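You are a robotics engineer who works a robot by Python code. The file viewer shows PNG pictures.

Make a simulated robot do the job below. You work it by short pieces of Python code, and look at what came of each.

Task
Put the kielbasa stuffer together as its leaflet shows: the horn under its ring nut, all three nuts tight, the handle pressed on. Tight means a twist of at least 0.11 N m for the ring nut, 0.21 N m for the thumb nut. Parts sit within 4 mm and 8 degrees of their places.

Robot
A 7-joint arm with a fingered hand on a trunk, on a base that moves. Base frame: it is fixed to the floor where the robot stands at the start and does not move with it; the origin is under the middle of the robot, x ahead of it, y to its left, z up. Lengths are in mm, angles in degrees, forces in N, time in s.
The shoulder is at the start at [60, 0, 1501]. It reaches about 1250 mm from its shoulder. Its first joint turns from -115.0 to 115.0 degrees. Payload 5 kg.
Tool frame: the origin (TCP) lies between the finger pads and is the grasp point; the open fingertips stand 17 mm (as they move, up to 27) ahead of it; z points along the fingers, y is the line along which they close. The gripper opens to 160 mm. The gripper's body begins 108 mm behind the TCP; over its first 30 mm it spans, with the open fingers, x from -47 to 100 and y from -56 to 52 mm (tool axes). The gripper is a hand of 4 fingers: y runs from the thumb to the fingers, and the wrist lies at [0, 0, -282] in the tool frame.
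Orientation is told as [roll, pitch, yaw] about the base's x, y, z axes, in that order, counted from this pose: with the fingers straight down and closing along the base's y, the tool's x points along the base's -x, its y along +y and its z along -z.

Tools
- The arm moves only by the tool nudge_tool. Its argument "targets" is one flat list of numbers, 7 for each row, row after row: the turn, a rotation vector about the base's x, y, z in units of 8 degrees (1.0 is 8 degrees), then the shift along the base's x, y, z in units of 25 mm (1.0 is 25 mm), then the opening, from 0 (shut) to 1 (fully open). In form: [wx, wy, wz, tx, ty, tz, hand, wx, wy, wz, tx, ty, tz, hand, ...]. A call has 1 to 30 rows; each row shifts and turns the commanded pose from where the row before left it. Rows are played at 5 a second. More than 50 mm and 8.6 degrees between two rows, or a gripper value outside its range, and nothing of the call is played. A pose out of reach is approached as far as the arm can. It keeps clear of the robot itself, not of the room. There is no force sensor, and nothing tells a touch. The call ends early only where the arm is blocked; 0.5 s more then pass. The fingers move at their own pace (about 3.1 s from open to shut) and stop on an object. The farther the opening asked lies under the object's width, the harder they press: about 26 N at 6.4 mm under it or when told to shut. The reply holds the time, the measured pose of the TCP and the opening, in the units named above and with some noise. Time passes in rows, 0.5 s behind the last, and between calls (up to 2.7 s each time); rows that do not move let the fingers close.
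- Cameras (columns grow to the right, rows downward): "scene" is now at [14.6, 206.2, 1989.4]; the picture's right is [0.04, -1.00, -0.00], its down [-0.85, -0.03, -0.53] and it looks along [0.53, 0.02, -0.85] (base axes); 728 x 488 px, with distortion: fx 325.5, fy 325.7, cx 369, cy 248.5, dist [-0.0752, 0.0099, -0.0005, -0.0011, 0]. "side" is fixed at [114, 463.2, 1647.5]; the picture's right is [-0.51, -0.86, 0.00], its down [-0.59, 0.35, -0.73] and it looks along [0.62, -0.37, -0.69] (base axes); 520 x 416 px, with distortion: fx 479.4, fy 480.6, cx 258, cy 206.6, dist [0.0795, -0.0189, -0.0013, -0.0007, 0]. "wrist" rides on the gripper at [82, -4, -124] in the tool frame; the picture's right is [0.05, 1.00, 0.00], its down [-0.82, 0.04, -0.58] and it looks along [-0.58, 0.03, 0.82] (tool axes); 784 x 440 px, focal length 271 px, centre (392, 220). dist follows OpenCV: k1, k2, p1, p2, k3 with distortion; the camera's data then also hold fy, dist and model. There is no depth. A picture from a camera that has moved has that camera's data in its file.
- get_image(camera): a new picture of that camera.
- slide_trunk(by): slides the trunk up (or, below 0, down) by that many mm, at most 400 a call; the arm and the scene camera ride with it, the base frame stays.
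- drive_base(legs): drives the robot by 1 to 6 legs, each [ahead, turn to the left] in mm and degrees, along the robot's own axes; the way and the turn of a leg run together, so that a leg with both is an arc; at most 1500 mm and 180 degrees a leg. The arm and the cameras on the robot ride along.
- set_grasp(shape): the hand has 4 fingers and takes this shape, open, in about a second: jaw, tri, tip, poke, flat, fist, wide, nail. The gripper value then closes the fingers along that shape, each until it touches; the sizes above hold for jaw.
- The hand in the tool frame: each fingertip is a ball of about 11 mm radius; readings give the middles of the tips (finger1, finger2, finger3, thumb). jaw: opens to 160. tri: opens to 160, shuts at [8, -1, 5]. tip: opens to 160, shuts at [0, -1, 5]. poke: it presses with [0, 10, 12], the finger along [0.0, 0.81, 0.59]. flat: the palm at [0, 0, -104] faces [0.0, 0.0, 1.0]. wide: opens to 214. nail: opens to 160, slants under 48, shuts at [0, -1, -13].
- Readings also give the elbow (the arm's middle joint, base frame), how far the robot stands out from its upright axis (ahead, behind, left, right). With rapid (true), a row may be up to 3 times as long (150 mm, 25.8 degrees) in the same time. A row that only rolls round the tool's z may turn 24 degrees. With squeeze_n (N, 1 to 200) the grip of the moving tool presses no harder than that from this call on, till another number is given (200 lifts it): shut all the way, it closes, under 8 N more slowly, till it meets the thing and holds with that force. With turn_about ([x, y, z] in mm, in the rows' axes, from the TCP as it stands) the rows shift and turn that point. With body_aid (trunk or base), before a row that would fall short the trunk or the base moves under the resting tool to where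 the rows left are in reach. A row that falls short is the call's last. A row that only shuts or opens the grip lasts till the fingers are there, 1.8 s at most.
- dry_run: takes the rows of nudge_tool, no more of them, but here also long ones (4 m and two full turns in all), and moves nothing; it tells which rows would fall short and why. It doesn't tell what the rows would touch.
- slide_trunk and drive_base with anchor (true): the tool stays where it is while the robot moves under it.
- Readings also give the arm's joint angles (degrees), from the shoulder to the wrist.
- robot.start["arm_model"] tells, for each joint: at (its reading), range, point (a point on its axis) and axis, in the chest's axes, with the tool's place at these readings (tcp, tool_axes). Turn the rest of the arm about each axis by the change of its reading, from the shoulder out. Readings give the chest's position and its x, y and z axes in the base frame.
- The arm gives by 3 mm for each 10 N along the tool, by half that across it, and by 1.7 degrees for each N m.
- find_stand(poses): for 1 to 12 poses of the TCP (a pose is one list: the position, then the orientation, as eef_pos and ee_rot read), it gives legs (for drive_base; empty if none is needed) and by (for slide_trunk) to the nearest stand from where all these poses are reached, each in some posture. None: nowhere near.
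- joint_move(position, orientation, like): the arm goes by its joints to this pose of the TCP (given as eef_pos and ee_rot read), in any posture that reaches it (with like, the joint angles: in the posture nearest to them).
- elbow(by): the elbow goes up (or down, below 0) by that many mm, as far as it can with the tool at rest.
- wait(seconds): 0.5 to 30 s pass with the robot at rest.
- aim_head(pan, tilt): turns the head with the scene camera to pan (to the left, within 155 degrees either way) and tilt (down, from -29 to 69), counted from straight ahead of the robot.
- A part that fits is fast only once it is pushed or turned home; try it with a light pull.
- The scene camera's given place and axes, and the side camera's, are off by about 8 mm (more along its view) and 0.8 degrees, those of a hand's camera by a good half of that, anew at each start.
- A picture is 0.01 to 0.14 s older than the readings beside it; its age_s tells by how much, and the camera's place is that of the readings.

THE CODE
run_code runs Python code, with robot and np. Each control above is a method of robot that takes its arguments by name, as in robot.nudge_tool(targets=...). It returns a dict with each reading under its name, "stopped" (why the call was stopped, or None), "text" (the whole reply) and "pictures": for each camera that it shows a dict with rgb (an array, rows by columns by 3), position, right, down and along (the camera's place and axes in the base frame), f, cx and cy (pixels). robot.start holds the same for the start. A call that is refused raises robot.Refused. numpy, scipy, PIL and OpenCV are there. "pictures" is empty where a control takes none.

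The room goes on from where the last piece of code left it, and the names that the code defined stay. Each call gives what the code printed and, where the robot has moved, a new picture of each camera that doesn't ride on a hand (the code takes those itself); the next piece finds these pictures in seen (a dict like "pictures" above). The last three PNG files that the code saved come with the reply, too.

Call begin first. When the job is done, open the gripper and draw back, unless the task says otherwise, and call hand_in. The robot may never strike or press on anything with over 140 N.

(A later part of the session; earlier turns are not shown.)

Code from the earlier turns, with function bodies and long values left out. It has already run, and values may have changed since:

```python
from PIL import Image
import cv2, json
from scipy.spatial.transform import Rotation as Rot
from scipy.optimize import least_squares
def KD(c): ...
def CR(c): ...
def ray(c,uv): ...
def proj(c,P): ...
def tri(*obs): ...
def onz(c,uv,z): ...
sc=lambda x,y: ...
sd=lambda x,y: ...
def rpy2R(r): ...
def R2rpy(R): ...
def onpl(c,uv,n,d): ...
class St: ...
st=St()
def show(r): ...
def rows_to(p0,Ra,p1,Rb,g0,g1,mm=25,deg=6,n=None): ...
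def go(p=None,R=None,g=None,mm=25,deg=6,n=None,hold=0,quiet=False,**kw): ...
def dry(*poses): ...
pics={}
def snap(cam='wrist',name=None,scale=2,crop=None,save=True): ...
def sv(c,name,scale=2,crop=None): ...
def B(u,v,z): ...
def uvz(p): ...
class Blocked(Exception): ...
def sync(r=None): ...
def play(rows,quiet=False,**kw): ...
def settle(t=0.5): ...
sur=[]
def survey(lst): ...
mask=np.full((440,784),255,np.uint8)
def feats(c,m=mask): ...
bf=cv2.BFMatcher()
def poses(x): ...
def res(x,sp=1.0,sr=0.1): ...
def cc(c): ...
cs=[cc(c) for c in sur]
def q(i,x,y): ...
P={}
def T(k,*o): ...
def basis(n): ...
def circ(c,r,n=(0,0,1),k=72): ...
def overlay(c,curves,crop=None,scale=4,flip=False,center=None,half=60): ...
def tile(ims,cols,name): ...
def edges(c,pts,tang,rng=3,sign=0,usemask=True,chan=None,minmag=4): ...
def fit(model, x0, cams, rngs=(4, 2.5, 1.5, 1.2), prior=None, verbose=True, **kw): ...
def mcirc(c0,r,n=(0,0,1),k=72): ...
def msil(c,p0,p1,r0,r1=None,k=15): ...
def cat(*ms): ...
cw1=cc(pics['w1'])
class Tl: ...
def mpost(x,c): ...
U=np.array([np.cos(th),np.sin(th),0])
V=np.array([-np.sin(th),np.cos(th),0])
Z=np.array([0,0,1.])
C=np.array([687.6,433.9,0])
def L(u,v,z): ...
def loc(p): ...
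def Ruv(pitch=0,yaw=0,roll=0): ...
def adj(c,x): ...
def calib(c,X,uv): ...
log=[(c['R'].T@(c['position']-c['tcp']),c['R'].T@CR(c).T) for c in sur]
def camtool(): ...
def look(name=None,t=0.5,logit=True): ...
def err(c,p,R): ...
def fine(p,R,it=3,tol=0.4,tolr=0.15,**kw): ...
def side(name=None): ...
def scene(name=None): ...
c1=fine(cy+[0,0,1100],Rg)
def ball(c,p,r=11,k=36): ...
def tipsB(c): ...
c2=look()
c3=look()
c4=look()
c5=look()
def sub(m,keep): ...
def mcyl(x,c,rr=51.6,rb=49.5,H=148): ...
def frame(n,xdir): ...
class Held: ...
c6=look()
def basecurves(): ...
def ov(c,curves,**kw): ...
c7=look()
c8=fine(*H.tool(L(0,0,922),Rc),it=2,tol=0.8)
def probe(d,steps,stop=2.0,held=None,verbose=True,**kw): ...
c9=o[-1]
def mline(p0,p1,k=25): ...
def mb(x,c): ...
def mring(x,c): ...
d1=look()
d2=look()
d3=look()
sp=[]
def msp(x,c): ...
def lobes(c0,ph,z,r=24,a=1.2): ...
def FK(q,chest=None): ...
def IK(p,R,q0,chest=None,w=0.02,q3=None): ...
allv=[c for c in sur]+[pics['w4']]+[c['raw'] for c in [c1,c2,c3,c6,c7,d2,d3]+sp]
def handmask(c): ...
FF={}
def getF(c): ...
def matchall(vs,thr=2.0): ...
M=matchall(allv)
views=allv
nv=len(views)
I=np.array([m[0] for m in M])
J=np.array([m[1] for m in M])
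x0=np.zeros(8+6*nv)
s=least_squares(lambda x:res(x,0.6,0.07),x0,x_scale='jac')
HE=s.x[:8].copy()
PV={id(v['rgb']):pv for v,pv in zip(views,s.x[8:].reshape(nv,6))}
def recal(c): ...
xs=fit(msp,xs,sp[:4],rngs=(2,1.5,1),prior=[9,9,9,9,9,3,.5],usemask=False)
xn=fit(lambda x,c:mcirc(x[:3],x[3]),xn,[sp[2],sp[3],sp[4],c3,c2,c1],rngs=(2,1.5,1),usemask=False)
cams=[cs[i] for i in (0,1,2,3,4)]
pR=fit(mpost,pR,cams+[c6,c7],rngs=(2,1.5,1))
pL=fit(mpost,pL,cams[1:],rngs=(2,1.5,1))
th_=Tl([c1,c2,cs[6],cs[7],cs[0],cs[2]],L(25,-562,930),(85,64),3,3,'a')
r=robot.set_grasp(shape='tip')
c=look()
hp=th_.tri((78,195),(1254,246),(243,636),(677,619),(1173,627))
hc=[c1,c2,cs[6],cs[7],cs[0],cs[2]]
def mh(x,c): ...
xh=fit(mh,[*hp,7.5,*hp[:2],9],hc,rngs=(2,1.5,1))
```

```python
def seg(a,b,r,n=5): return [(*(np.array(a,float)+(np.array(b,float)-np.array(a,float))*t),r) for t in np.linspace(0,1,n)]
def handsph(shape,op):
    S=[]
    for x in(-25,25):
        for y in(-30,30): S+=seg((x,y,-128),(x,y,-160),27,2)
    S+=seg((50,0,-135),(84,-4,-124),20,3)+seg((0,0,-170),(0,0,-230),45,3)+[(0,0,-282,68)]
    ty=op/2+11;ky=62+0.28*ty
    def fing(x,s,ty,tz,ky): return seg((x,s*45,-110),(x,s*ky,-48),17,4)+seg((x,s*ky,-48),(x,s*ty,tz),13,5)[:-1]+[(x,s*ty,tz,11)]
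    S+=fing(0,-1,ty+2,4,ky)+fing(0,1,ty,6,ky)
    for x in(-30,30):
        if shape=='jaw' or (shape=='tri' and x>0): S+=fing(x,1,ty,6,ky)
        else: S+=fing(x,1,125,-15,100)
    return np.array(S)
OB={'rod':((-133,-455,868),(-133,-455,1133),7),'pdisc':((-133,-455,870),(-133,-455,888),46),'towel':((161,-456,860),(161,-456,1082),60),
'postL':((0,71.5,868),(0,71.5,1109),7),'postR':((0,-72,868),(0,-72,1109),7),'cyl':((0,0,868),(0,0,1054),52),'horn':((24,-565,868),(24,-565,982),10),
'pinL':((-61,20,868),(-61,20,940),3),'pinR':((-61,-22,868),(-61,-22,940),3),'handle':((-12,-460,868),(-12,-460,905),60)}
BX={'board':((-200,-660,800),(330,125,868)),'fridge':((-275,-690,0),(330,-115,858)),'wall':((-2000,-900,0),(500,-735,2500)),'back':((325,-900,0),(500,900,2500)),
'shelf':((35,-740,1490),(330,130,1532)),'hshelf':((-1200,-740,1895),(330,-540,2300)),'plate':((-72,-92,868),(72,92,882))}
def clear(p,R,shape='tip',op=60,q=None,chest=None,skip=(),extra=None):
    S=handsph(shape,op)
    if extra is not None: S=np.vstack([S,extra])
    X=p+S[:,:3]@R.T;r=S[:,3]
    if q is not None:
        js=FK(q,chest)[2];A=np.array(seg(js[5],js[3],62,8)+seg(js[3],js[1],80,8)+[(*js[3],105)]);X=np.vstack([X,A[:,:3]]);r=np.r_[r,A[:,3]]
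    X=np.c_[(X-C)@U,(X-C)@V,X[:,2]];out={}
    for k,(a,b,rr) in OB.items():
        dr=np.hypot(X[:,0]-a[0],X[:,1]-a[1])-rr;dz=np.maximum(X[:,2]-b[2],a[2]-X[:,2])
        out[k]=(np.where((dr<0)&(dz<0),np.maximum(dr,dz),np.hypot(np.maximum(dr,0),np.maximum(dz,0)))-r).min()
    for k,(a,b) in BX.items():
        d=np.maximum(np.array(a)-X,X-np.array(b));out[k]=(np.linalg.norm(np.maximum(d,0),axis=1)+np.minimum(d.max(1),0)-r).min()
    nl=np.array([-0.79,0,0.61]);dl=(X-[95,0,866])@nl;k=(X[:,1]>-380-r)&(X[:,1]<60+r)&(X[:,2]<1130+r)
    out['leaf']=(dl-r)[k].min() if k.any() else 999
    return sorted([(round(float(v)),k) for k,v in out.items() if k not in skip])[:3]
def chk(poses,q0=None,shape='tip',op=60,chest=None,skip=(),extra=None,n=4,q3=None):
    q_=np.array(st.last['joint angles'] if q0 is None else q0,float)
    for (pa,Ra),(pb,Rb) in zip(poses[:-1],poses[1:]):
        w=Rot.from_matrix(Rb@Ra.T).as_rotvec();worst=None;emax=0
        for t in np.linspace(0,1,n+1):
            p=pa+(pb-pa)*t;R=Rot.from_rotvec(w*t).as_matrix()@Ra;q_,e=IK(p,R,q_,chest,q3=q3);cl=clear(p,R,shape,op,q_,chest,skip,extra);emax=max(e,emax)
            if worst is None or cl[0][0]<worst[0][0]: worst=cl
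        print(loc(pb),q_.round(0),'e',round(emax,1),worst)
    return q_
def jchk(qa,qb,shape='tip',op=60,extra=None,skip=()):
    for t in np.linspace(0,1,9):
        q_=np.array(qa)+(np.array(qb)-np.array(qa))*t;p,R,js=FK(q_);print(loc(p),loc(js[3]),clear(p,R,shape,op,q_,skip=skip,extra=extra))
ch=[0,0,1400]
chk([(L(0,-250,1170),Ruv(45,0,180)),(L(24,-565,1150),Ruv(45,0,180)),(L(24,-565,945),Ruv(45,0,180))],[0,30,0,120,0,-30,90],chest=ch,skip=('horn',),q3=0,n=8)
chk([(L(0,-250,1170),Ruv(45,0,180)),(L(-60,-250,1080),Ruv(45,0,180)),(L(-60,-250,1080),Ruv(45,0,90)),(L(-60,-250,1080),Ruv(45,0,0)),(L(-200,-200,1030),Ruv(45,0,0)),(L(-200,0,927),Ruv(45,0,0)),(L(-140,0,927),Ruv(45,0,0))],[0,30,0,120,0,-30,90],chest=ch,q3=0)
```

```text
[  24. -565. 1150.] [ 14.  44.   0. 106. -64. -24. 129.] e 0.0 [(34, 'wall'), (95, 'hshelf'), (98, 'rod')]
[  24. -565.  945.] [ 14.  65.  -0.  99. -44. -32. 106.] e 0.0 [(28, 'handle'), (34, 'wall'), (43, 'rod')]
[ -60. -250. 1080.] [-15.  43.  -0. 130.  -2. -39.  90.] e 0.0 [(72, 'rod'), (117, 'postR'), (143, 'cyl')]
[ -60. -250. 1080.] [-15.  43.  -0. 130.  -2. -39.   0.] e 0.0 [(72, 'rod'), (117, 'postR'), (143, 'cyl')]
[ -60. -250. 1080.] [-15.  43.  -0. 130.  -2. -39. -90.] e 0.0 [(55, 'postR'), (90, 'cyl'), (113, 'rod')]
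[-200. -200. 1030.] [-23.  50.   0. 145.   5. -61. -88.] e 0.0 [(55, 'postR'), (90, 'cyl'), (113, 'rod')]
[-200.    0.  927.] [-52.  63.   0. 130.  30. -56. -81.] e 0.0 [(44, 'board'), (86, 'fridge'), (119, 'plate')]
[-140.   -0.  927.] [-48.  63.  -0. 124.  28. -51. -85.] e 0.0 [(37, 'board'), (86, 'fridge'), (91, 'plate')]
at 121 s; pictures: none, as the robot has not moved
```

```python
go(L(-230,-200,1200),quiet=True)
r=robot.slide_trunk(by=100,anchor=True);st.last=r;show(r);print(r['elbow'],r['chest position'])
pT,RT=L(0,-230,1210),Ruv(45,0,180)
qT,e=IK(pT,RT,np.array([-10,30,0,120,0,-30,90.]),q3=0);print(qT,e)
jchk(r['joint angles'],qT)
```

```text
t 125.0 pos [526.6, 176.7, 1198.2] rot [0.2, 0.0, 16.8] open 46.9 err [ 1.4  0.7 -1.8] [ 0.2  0.1 -0. ] stop None q [-67.0, 33.2, -55.9, 127.3, -136.5, -41.4, 53.7]
[204.9, 255.4, 1804.7] [0.9, 0.7, 1400.5]
[-17.2  30.6   0.  124.3   0.8 -19.9  89.5] 0.0014663722664050552
[-228.  -199.9 1197.7] [-509.7  -30.7 1804.9] [(195, 'shelf'), (206, 'postR'), (211, 'rod')]
[-186.7 -161.7 1184.2] [-490.4  -52.1 1804.3] [(153, 'postR'), (179, 'cyl'), (191, 'shelf')]
[-142.  -137.7 1182.2] [-473.7  -75.2 1804. ] [(131, 'postR'), (163, 'cyl'), (178, 'postL')]
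[ -98.  -129.5 1187.5] [-459.7  -99.7 1803.9] [(105, 'postR'), (156, 'cyl'), (188, 'postL')]
[ -58.9 -136.3 1196.1] [-448.7 -125.2 1804.1] [(109, 'postR'), (150, 'cyl'), (180, 'shelf')]
[ -28.4 -154.8 1204.4] [-440.5 -151.4 1804.6] [(96, 'postR'), (148, 'cyl'), (166, 'shelf')]
[  -8.4 -180.3 1209.9] [-435.4 -178.1 1805.5] [(100, 'postR'), (157, 'cyl'), (157, 'shelf')]
[   0.6 -207.1 1211.5] [-433.1 -204.9 1806.7] [(115, 'postR'), (135, 'shelf'), (174, 'cyl')]
[  -0. -230. 1210.] [-433.8 -231.5 1808.2] [(127, 'shelf'), (134, 'postR'), (140, 'rod')]
at 125 s; pictures: scene, side
```

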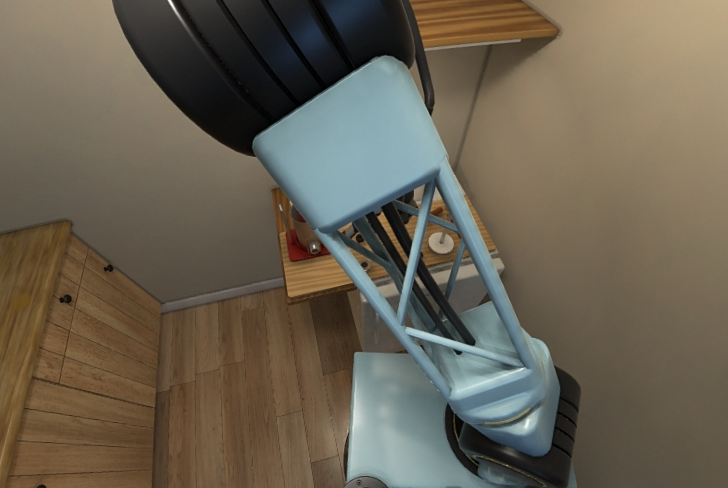

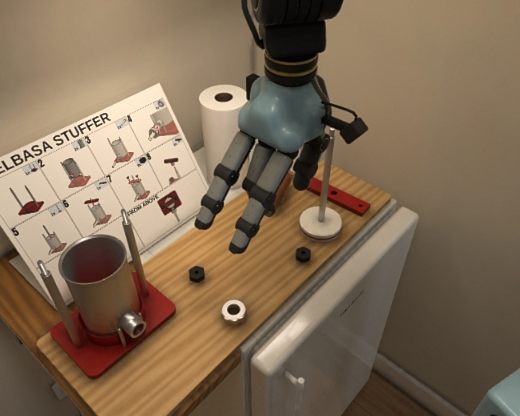

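```python
def jmove(p,R,like):
    r=robot.joint_move(position=[float(x) for x in p],orientation=[float(x) for x in R2rpy(R)],like=[float(x) for x in like]);st.last=r
    if r['stopped']: sync(r);print(r['text']);raise Blocked(r['stopped'])
    st.p=np.array(p,float);st.R=R.copy();show(r);return r
def now(shape='tip',skip=(),extra=None):
    r=st.last;return clear(np.array(r['eef_pos']),rpy2R(r['ee_rot']),r.get('shape',shape),r['opening'],r['joint angles'],skip=skip,extra=extra)
def sgo(p,R=None,leg=80,legdeg=25,minc=15,skip=(),extra=None,**kw):
    R=st.R if R is None else R;p0,Ra=st.p.copy(),st.R.copy();w=Rot.from_matrix(R@Ra.T).as_rotvec(degrees=True)
    n=max(1,int(np.ceil(np.linalg.norm(p-p0)/leg)),int(np.ceil(np.linalg.norm(w)/legdeg)))
    for i in range(1,n+1):
        go(p0+(p-p0)*i/n,Rot.from_rotvec(w*i/n,degrees=True).as_matrix()@Ra,quiet=True,**kw);cl=now(skip=skip,extra=extra)
        if cl[0][0]<minc: print('close',cl,st.last['joint angles']);raise Blocked('close')
    print(loc(st.last['eef_pos']),st.last['joint angles'],'elbow',loc(st.last['elbow']),cl)
jmove(pT,RT,qT)
Rh=Ruv(45,0,180)
sgo(L(30,-260,1130),Rh);sgo(L(30,-565,1130),Rh);sgo(L(24,-565,1050),Rh,skip=('horn',))
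h1=look();Image.fromarray(ov(h1,[circ(L(24,-565,981.6),7.7,k=24),circ(L(24,-565,886),15.3,k=30)],scale=2)).save('a.png')
```

```text
t 130.6 pos [752.9, 214.8, 1209.7] rot [0.1, 44.6, -163.1] open 46.9 err [-1.2  1.1 -0.3] [-0.2  0.4  0. ] stop None q [-18.5, 30.8, -1.4, 124.0, 0.0, -19.5, 90.9]
[  29.7 -257.6 1129.3] [-13.6, 41.3, 0.8, 119.0, -3.1, -25.1, 90.5] elbow [-364.2 -250.7 1747.1] [(103, 'postR'), (103, 'towel'), (121, 'rod')]
[  30.4 -564.6 1128.2] [30.2, 48.8, 21.5, 105.2, -47.2, -13.1, 101.7] elbow [-440.5 -518.2 1699. ] [(34, 'wall'), (86, 'rod'), (86, 'towel')]
[  23.  -564.2 1049.5] [25.4, 55.1, 14.6, 104.0, -42.3, -20.4, 97.3] elbow [-400.4 -518.  1653. ] [(35, 'wall'), (50, 'rod'), (82, 'towel')]
at 140 s; pictures: scene, side, a.png
```

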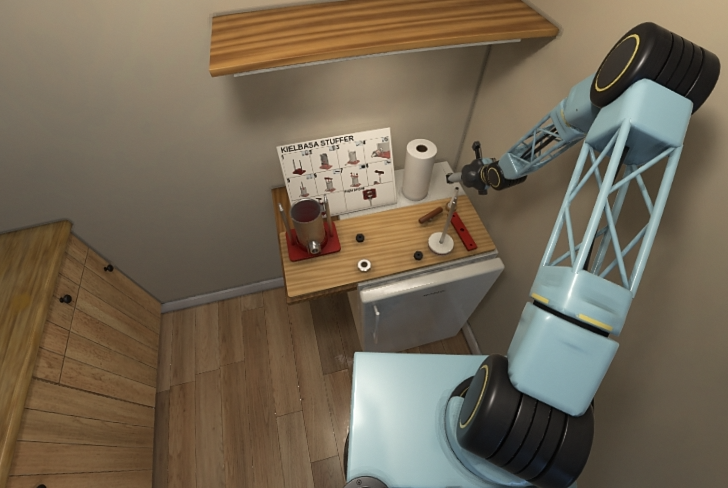

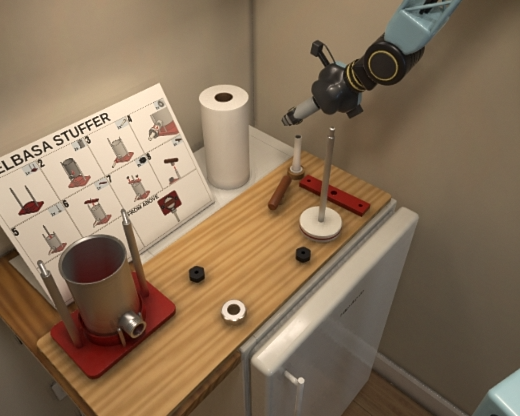

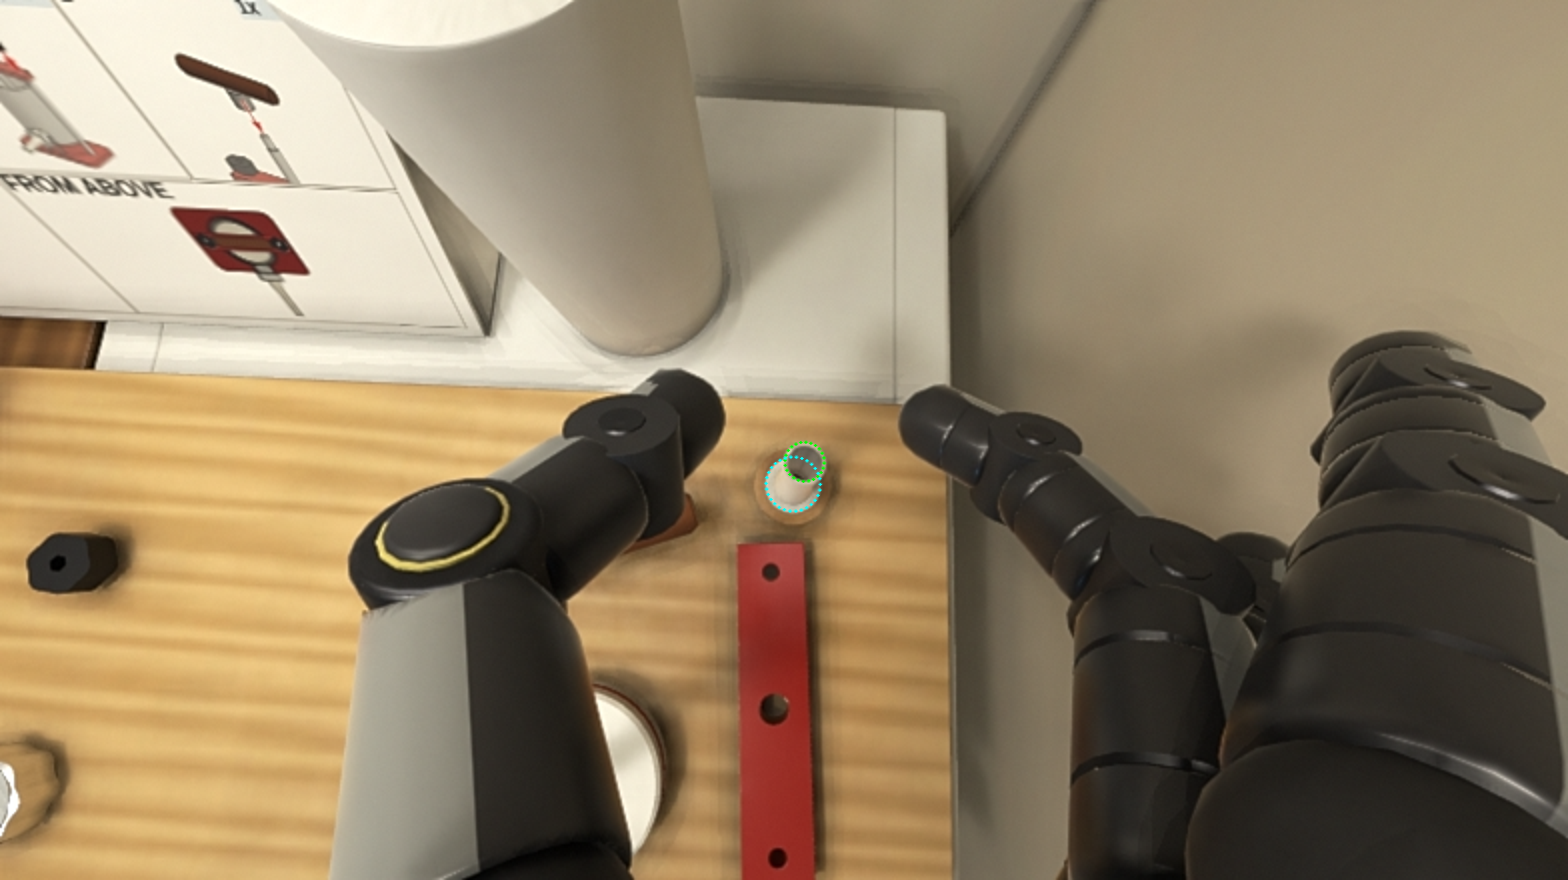

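```python
PIN=np.array([0,-1.2,5])
def pinch(p,R): return np.array(p)-R@PIN
pg=pinch(L(23.9,-565,930),Rh)
go(pg+[0,0,50],mm=15,quiet=True);h2=look()
go(pg,mm=10,quiet=True);h3=fine(pg,Rh,it=2,tol=0.7);print(now(skip=('horn',)))
def mh2(x,c): return cat(mcirc([x[0],x[1],981.6],6.1,k=36),sub(mcirc([x[2],x[3],886],15.3,k=48),circ([0,0,0],1,k=48)@U<-0.2))
x=fit(mh2,[*xh[:2],*xh[4:6]],[h1,h2,h3],rngs=(3,2,1),usemask=False);print(loc([*x[:2],0]),loc([*x[2:4],0]))
tile([ov(c,[mh2(x,c)[0]]+[ball(c,t) for t in tipsB(c)[[1,3]]],crop=(300,120,520,300),scale=3.5) for c in (h2,h3)],2,'a')
```

```text
fine 2 [  19.81 -568.46  933.14] err [-0.12  2.32  0.4 ] [ 0.21 -0.09  0.08]
[(22, 'handle'), (30, 'wall'), (47, 'rod')]
fit [ 873.91 -100.01  873.02 -100.78] n 116 med 0.27
[  24. -565.    0.] [  23.  -565.5    0. ]
at 146 s; pictures: scene, side, a.png
```

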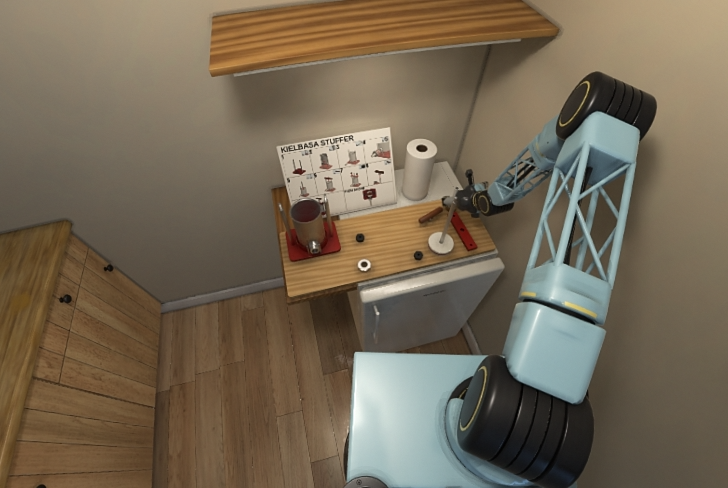

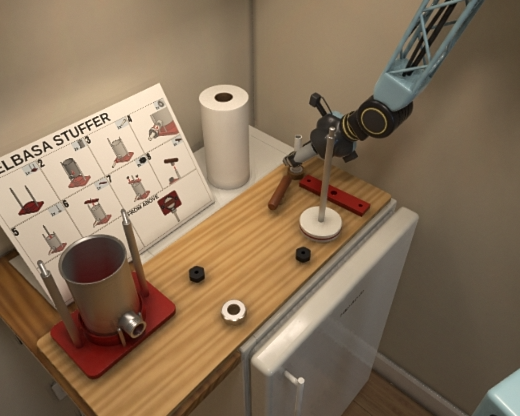

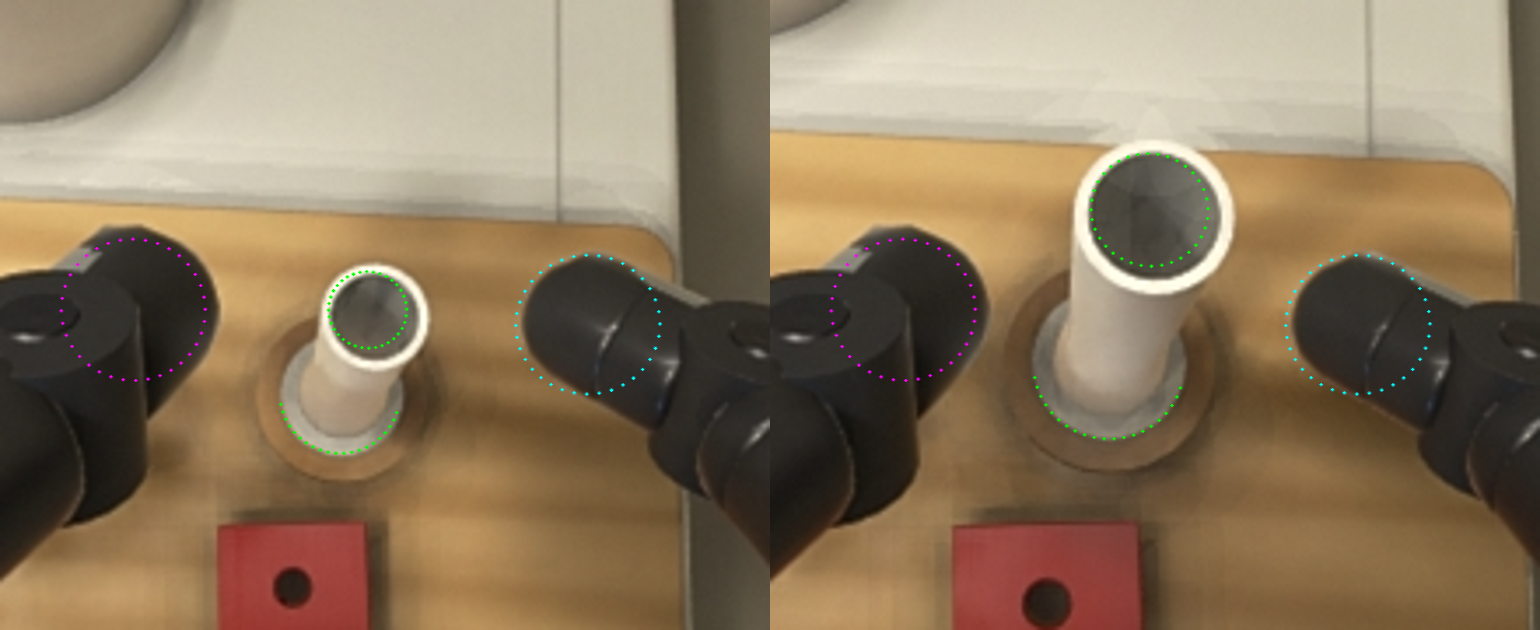

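```python
def fine(p,R,it=5,tol=0.6,tolr=0.25,gain=0.6,verbose=False,**kw):
    for i in range(it+1):
        c=look();e,w=err(c,p,R)
        if verbose: print(np.round([e@U,e@V,e[2]],1),np.round(w,2))
        if (np.linalg.norm(e)<tol and np.linalg.norm(w)<tolr) or i==it: break
        go(st.p+e*gain,Rot.from_rotvec(w*gain,degrees=True).as_matrix()@st.R,quiet=True,**kw)
    with np.printoptions(precision=2): print('fine',i,loc(c['tcp']),'err',np.array([e@U,e@V,e[2]]),w)
    return c
pg=pinch(L(23.5,-565.2,930),Rh)
h4=fine(pg,Rh,verbose=True,tol=0.8)
go(g=0.17,hold=1,quiet=True,squeeze_n=12);h5=look();print(h5['tips'][[1,3]],h5['open'])
tile([ov(c,[mh2(x,c)[0]]+[ball(c,t) for t in tipsB(c)[[1,3]]],crop=(300,120,520,300),scale=3.5) for c in (h4,h5)],2,'a')
```

```text
[0.2 2.2 0.4] [ 0.2 -0.1  0.1]
[1.2 0.2 1. ] [ 0.2 -0.2 -0.1]
[-0.1  1.1 -0.8] [-0.1  0.1  0. ]
[ 0.3  0.6 -0.3] [-0.1  0.1  0. ]
fine 3 [  19.71 -567.01  933.88] err [ 0.26  0.61 -0.35] [-0.12  0.14  0.02]
[[ -0.4  23.8   5.8]
 [  0.6 -26.5   4.6]] 25.4
at 151 s; pictures: scene, side, a.png
```

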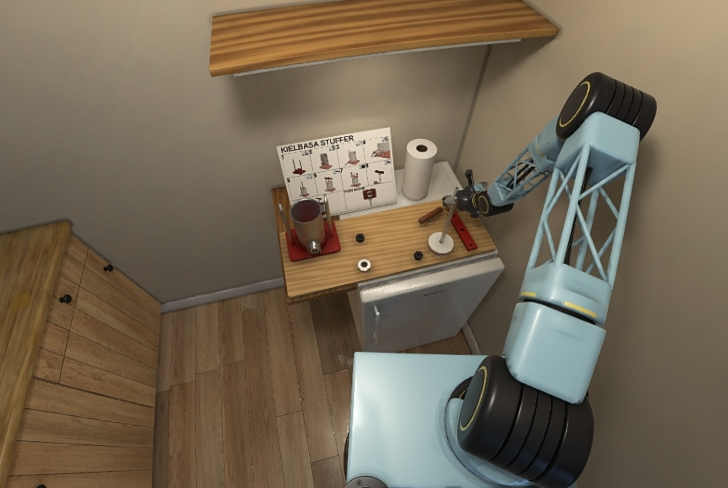

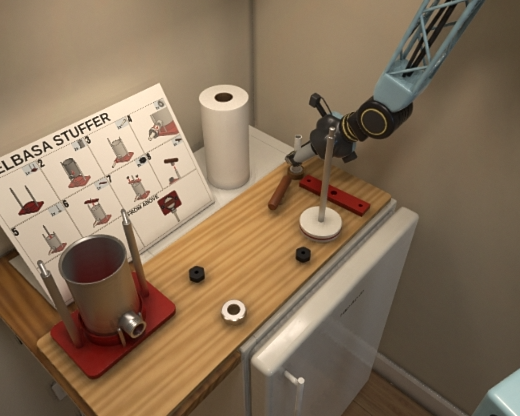

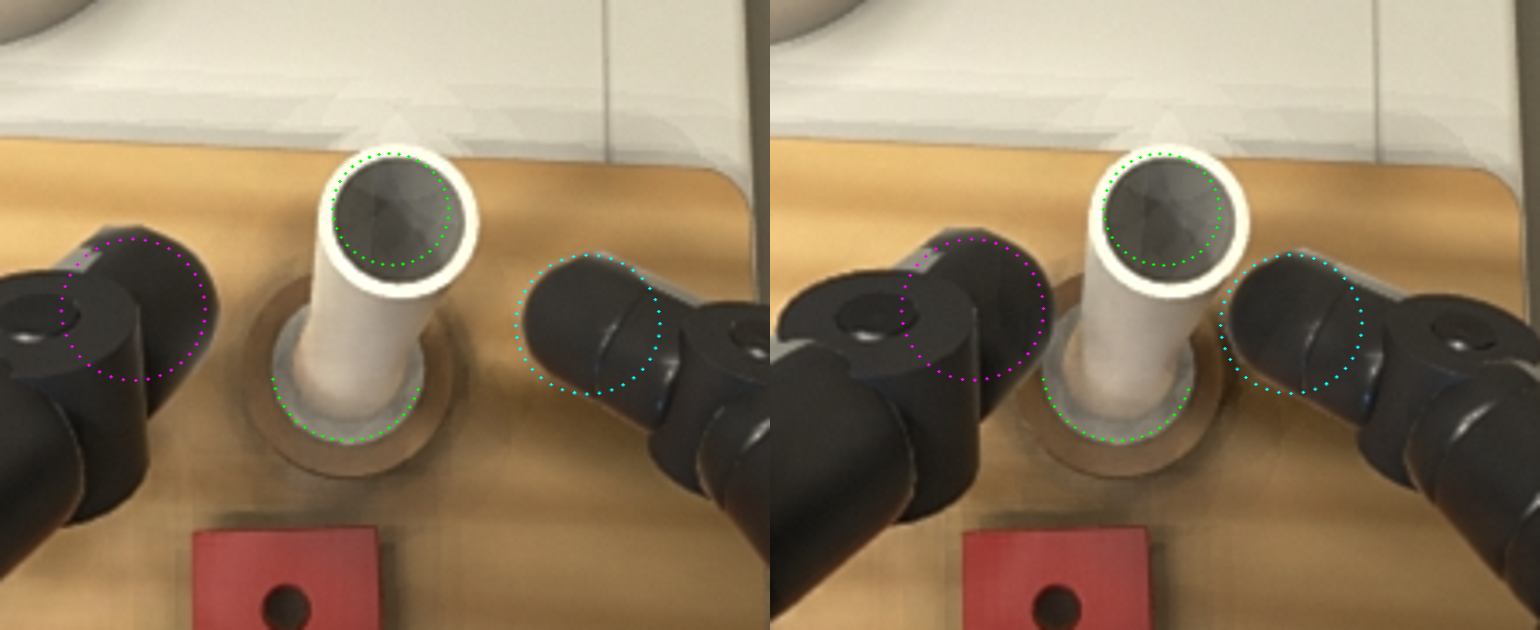

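```python
go(g=0.0,hold=4,quiet=True,squeeze_n=16);h6=look();print(h6['tips'][[1,3]],h6['open'])
go(st.p+[0,0,10],mm=2.5,quiet=True);h7=look();print(loc(h7['tcp']),h7['open'])
go(st.p+[0,0,30],mm=5,quiet=True);h8=look();print(loc(h8['tcp']),h8['open'])
tile([ov(c,[],crop=(330,130,490,290),scale=4) for c in (h5,h6,h7,h8)],2,'a')
Ds=side();Tl([Ds],L(24,-565,940),(45,45),10,1,'b');
```

```text
[[  0.7  16.7   6.6]
 [ -0.3 -16.9   4.1]] 12.8
[  19.6 -566.9  942.2] 12.8
[  19.1 -566.8  973.9] 12.8
at 158 s; pictures: scene, side, a.png, b.png
```

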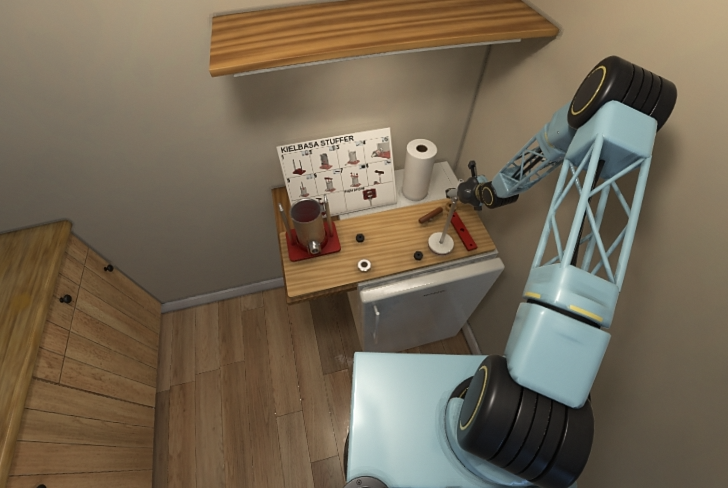

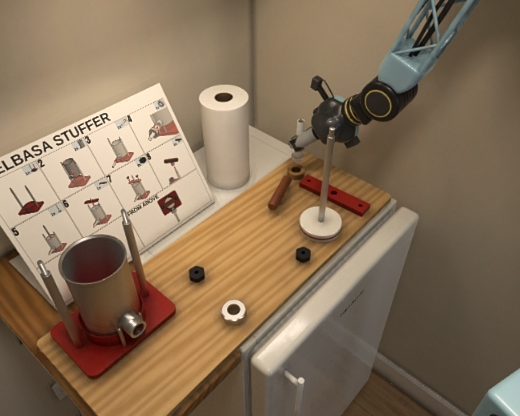

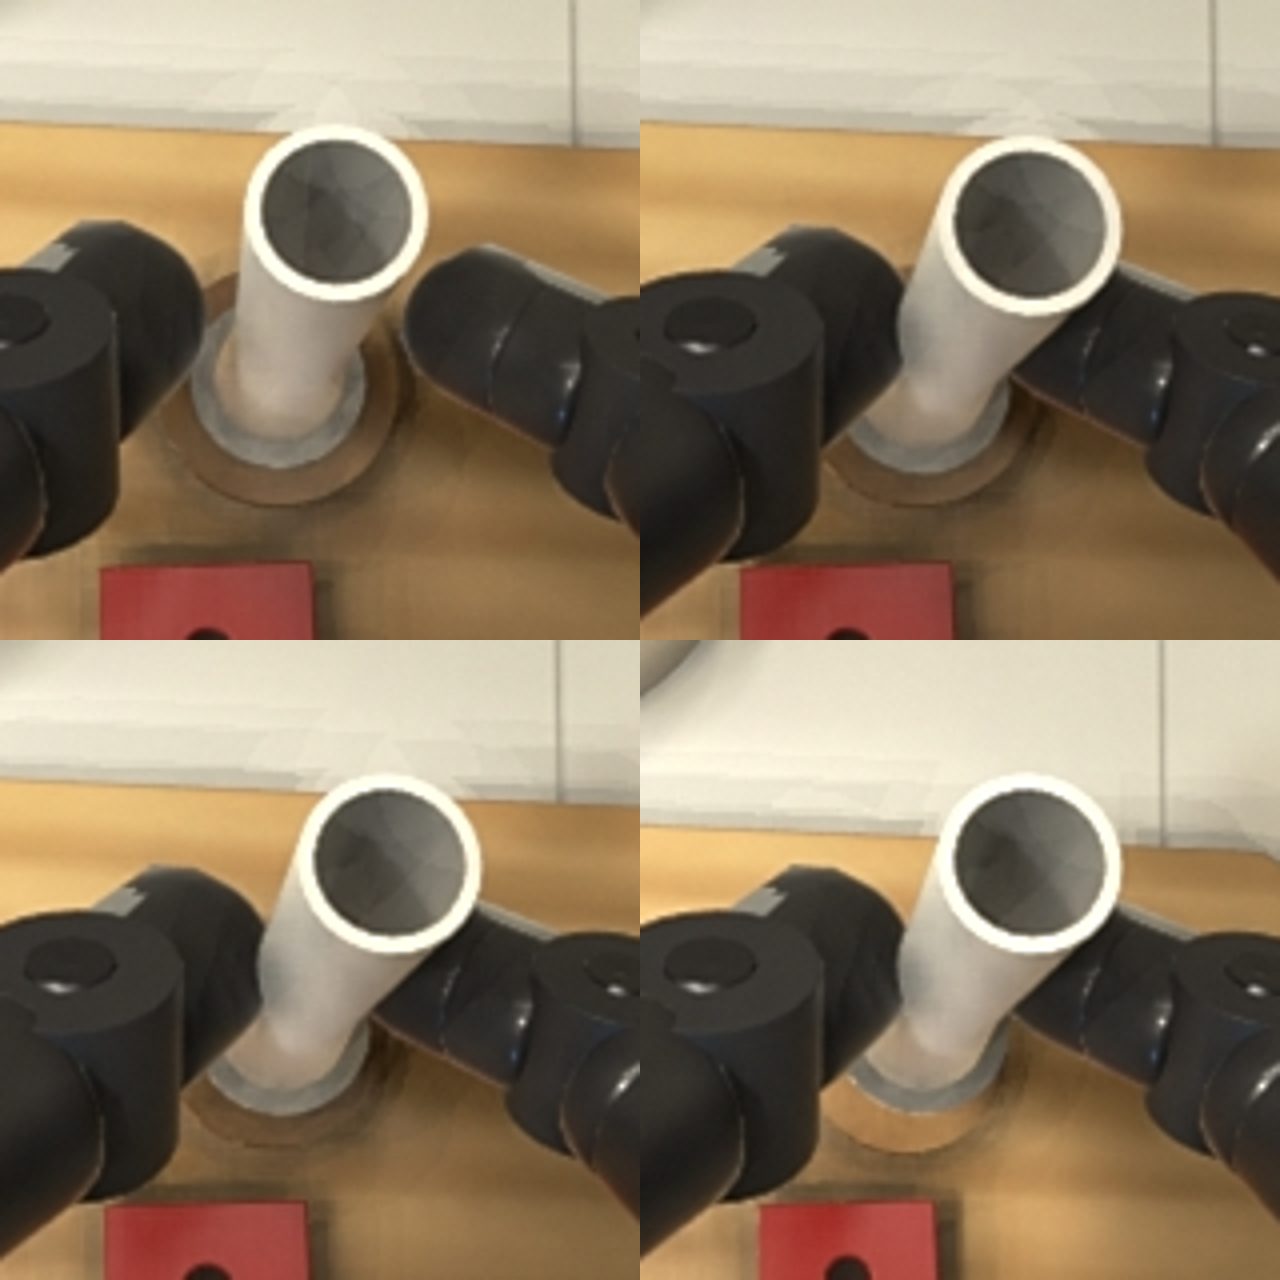

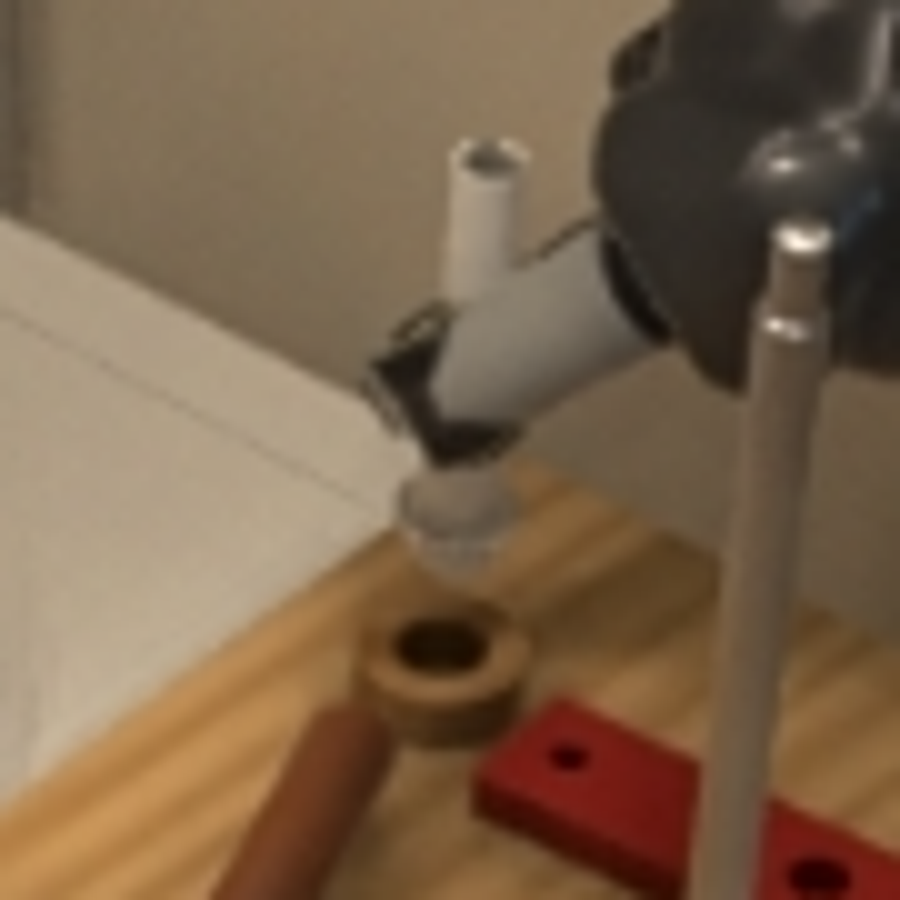

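```python
def toolcam(c):
    d=dict(c);Rt=c['R'].T;d.update(position=Rt@(c['position']-c['tcp']),right=Rt@c['right'],down=Rt@c['down'],along=Rt@c['along']);return d
def horn_model(fl,n,ro,ri,rf,xd,Lh=95.6,arc=0.55):
    tip=fl+n*Lh;m=mcirc(fl,rf,n,72);k=((m[0]-fl)@xd)/rf>arc
    return cat(mcirc(tip,ro,n,36),mcirc(tip,ri,n,36),sub(m,k))
def mh3(x,c):
    fl=np.array([x[0],x[1],886]);n=np.array([x[2]-x[0],x[3]-x[1],95.6]);n/=np.linalg.norm(n);return horn_model(fl,n,x[4],x[5],x[6],-U,arc=-0.1)
x5=fit(mh3,[*L(23.3,-565.5,0)[:2],*L(23.3,-565.5,0)[:2],8.2,6.6,15.3],[h4],rngs=(2,1.2,1),usemask=False)
flT=h4['R'].T@(np.array([x5[0],x5[1],886])-h4['tcp']);nT=h4['R'].T@Z;print(flT,nT)
eA=np.array([0,1.,0]);eB=np.cross(nT,eA);xd=h4['R'].T@-U
def mh4(x,c):
    fl=flT+eA*x[0]+eB*x[1]+nT*x[4];n=nT*95.6+eA*(x[2]-x[0])+eB*(x[3]-x[1]);n/=np.linalg.norm(n);return horn_model(fl,n,*x5[4:7],xd)
def fith(c,x0):
    x=fit(mh4,x0,[toolcam(c)],rngs=(3,1.5,1),usemask=False,prior=[9,9,9,9,2]);fl=flT+eA*x[0]+eB*x[1]+nT*x[4];n=nT*95.6+eA*(x[2]-x[0])+eB*(x[3]-x[1]);n/=np.linalg.norm(n);return x,fl,n
x4,_,_=fith(h4,[0,0,0,0,0])
x8,fl8,n8=fith(h8,[0.3,0.5,4.5,1,0]);print(fl8,n8*100,np.degrees(np.arccos(n8@nT)))
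tile([ov(toolcam(c),[mh4(x,c)[0]],crop=(360,145,470,265),scale=6) for c,x in ((h4,x4),(h8,x8))],2,'a')
```

```text
Traceback (most recent call last):
  File "code37", line 9, in <module>
    x5=fit(mh3,[*L(23.3,-565.5,0)[:2],*L(23.3,-565.5,0)[:2],8.2,6.6,15.3],[h4],rngs=(2,1.2,1),usemask=False)
  File "code13", line 50, in fit
    s=least_squares(f,x,loss='cauchy',f_scale=0.4,diff_step=None,x_scale=1.0);x=s.x
  File "code13", line 47, in f
    r=[((proj(c,model(y,c)[0])-e)*n).sum(1)[ok] for c,(e,n,ok) in zip(cams,E)]
         ~~~~~~~~~~~~~~~~~~~~~^~
ValueError: operands could not be broadcast together with shapes (111,2) (110,2)
at 158 s; pictures: none, as the robot has not moved
```

```python
def arcpts(c0,r,n,xd,a0,a1,k=24):
    n=np.array(n,float);x=xd-n*(xd@n);x/=np.linalg.norm(x);y=np.cross(n,x);t=np.radians(np.linspace(a0,a1,k))
    return c0+r*(np.outer(np.cos(t),x)+np.outer(np.sin(t),y)),np.outer(-np.sin(t),x)+np.outer(np.cos(t),y)
def horn_model(fl,n,ro,ri,rf,xd,Lh=95.6,arc=55):
    tip=fl+n*Lh
    return cat(arcpts(tip,ro,n,xd,80,280,24),arcpts(tip,ri,n,xd,0,350,36),arcpts(fl,rf,n,xd,-arc,arc,24))
def mh3(x,c):
    fl=np.array([x[0],x[1],886]);n=np.array([x[2]-x[0],x[3]-x[1],95.6]);n/=np.linalg.norm(n);return horn_model(fl,n,x[4],x[5],x[6],-U,arc=95)
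x5=fit(mh3,[*L(23.3,-565.5,0)[:2],*L(23.3,-565.5,0)[:2],8.2,6.6,15.3],[h4],rngs=(2,1.2,1),usemask=False)
flT=h4['R'].T@(np.array([x5[0],x5[1],886])-h4['tcp']);nT=h4['R'].T@Z;print(flT,nT)
eA=np.array([0,1.,0]);eB=np.cross(nT,eA);xd=h4['R'].T@-U
def mh4(x,c):
    fl=flT+eA*x[0]+eB*x[1]+nT*x[4];n=nT*95.6+eA*(x[2]-x[0])+eB*(x[3]-x[1]);n/=np.linalg.norm(n);return horn_model(fl,n,*x5[4:7],xd)
def fith(c,x0):
    x=fit(mh4,x0,[toolcam(c)],rngs=(2,1.5,1),usemask=False,prior=[9,9,9,9,2]);fl=flT+eA*x[0]+eB*x[1]+nT*x[4];n=nT*95.6+eA*(x[2]-x[0])+eB*(x[3]-x[1]);n/=np.linalg.norm(n);return x,fl,n
x4,_,_=fith(h4,[0,0,0,0,0])
x8,fl8,n8=fith(h8,[0.3,-0.7,4.5,-1,0]);print(eB,fl8,n8*100,np.degrees(np.arccos(n8@nT)))
tile([ov(toolcam(c),[mh4(x,c)[0]],crop=(360,145,470,265),scale=6) for c,x in ((h4,x4),(h8,x8))],2,'a')
```

```text
fit [ 872.59 -101.24  873.04 -101.17    8.41    6.93   15.48] n 84 med 0.07
[-32.   -1.2  35.7] [ 0.7 -0.  -0.7]
fit [-0.02  0.    0.06  0.46 -0.01] n 89 med 0.07
fit [ 1.06 -0.96  4.91 -0.72  1.21] n 88 med 0.1
[ 0.7 -0.   0.7] [-31.9  -0.1  34.2] [ 71.    3.9 -70.3] 2.307055374307521
at 158 s; pictures: a.png
```

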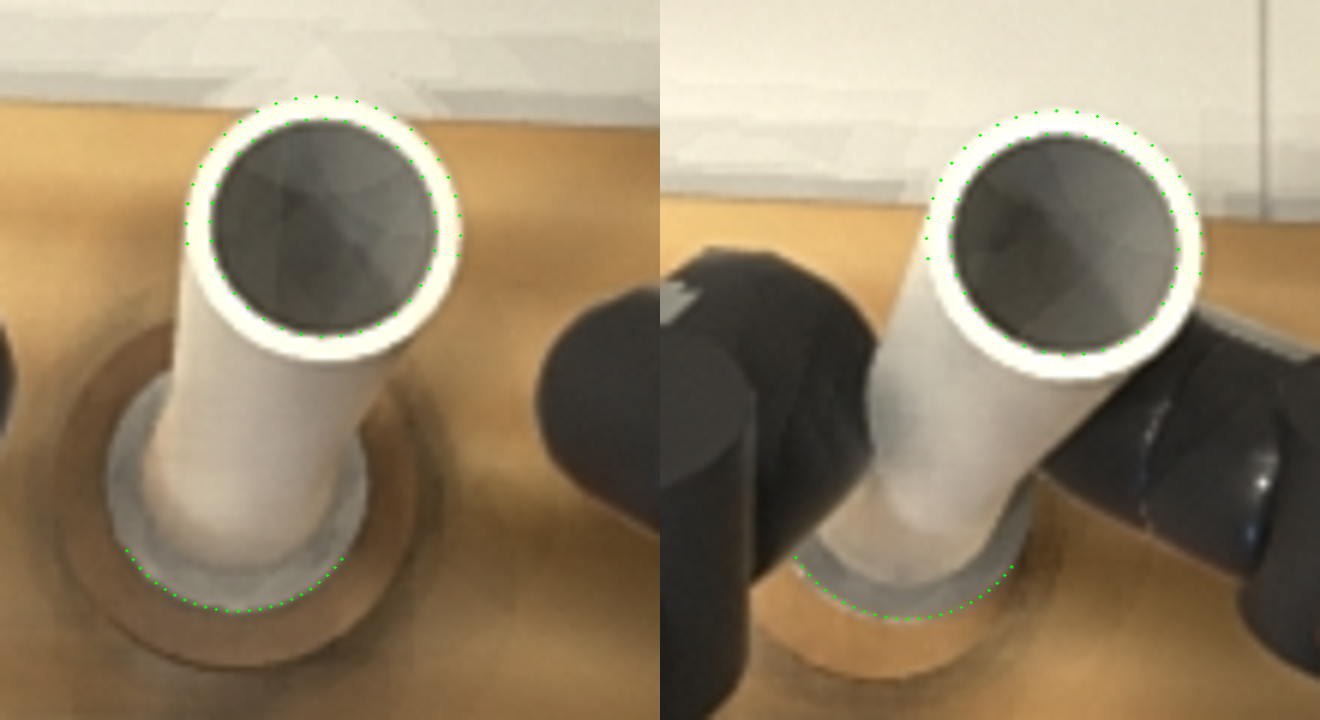

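```python
class HeldT(Held):
    def __init__(s,p,R): s.p=np.array(p,float);s.R=R
Hh=HeldT(fl8,frame(n8,[0,1,0]))
ex=np.array(seg(fl8-n8*16,fl8+n8*96,15,6))
sgo(L(28,-565,1130),Rh,skip=('horn',),mm=15);del OB['horn']
sgo(L(30,-270,1130),Rh,extra=ex);sgo(L(-60,-260,1080),Rh,extra=ex)
sgo(st.p,Ruv(45,0,90),extra=ex,legdeg=45,deg=8);sgo(st.p,Ruv(45,0,0),extra=ex,legdeg=45,deg=8)
SP=L(-80.0,-2.3,927.4);sa=U+V*0.015;sa/=np.linalg.norm(sa)
Rho=frame(-sa,V)
w=Hh.tool(SP-sa*70+[0,0,0],Rho);print(loc(w[0]),R2rpy(w[1]))
sgo(L(-190,-170,1040),w[1],extra=ex);sgo(w[0]+[0,0,40],w[1],extra=ex);sgo(w[0],w[1],extra=ex)
i1=look();sv(i1,'a',2)
```

```text
[  26.9 -563.9 1130.2] [30.3, 48.4, 21.4, 105.9, -46.6, -13.8, 101.3] elbow [-440.9 -517.6 1703.6] [(35, 'wall'), (85, 'rod'), (88, 'hshelf')]
[  32.4 -266.8 1131.5] [-13.1, 41.2, 0.4, 118.7, -5.3, -25.2, 92.3] elbow [-363.7 -256.6 1748.1] [(99, 'towel'), (116, 'postR'), (117, 'rod')]
[ -58.5 -258.8 1080. ] [-14.2, 43.8, -0.6, 130.1, -3.9, -39.1, 91.2] elbow [-353.1 -249.7 1733.6] [(65, 'rod'), (128, 'postR'), (134, 'board')]
[ -59.  -258.1 1080.6] [-40.4, 48.7, -29.6, 130.1, -19.3, -43.0, 32.0] elbow [-346.9  -93.6 1699.9] [(143, 'rod'), (148, 'postR'), (159, 'handle')]
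[ -57.1 -257.8 1080.8] [-62.8, 67.0, -56.5, 130.1, -30.5, -55.5, -24.3] elbow [-374.8   78.4 1572.9] [(58, 'postR'), (95, 'cyl'), (113, 'rod')]
[-196.6   -5.7  929.3] [  0.  -44.7  19.9]
[-189.5 -167.1 1040.9] [-76.7, 70.5, -49.4, 144.1, -14.2, -62.2, -28.8] elbow [-458.   169.1 1543.1] [(128, 'cyl'), (135, 'postR'), (153, 'board')]
[-194.4   -2.6  969.3] [-92.1, 72.7, -40.4, 133.1, 2.8, -42.7, -26.6] elbow [-576.2  227.8 1520.2] [(61, 'pinL'), (61, 'pinR'), (65, 'cyl')]
[-193.2   -1.6  929.3] [-91.6, 77.8, -38.4, 129.9, 5.6, -43.8, -25.7] elbow [-568.9  239.4 1478.1] [(44, 'board'), (54, 'pinL'), (55, 'pinR')]
at 183 s; pictures: scene, side, a.png
```

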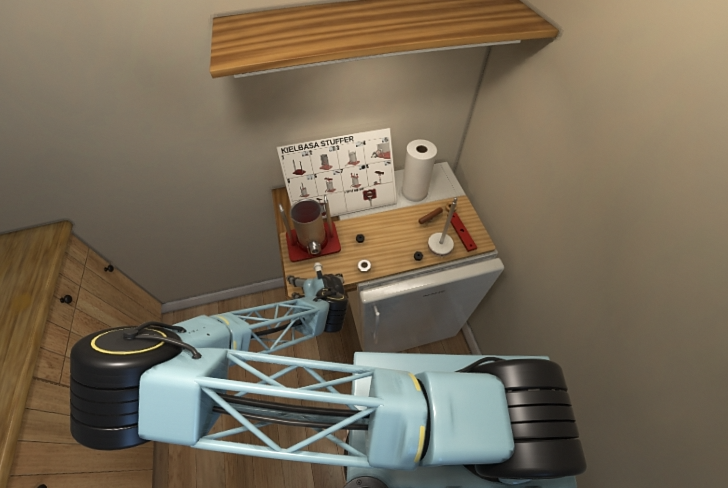

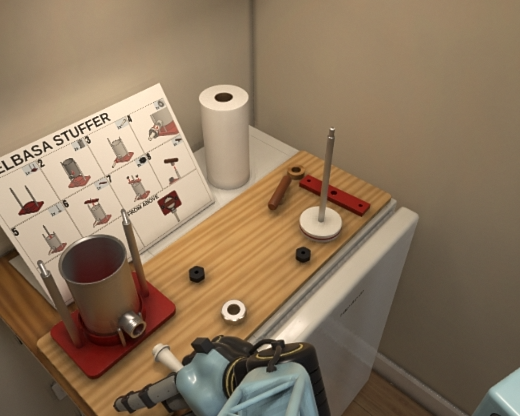

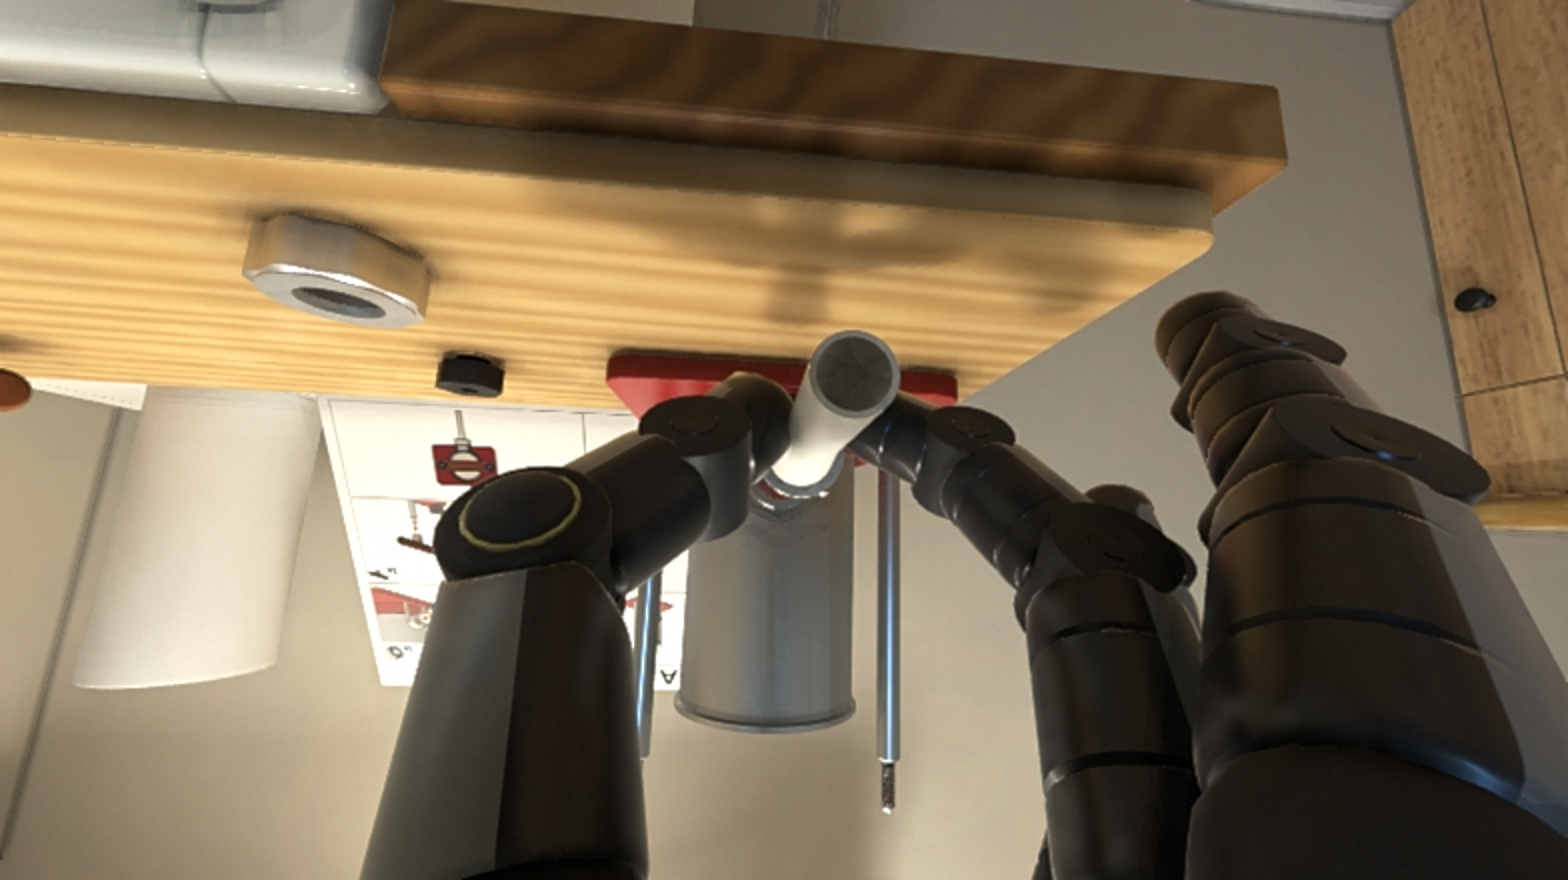

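```python
x9,fl9,n9=fith(i1,x8)
go(st.p+[0,0,-22],mm=8,quiet=True);i2=look()
go(st.p+sa*25,mm=8,quiet=True);i3=look()
def spc(c0=None): c0=SP if c0 is None else c0;return [circ(c0,16.2,sa,36),circ(c0,11.5,sa,30),np.array([L(-60.5,-22.5,937),L(-60.5,19,937)])]
tile([ov(toolcam(i1),[mh4(x9,i1)[0]],crop=(350,160,460,290),scale=4.6)]+[ov(c,spc(),crop=(335,190,445,320),scale=4.6) for c in (i2,i3)],3,'a')
print(loc(P['pinR']),loc(P['pinL']))
```

```text
fit [ 0.3  -1.84  4.8  -1.32  1.37] n 88 med 0.13
[-60.5 -20.7 936.6] [-60.1  20.7 936.5]
at 186 s; pictures: scene, side, a.png
```

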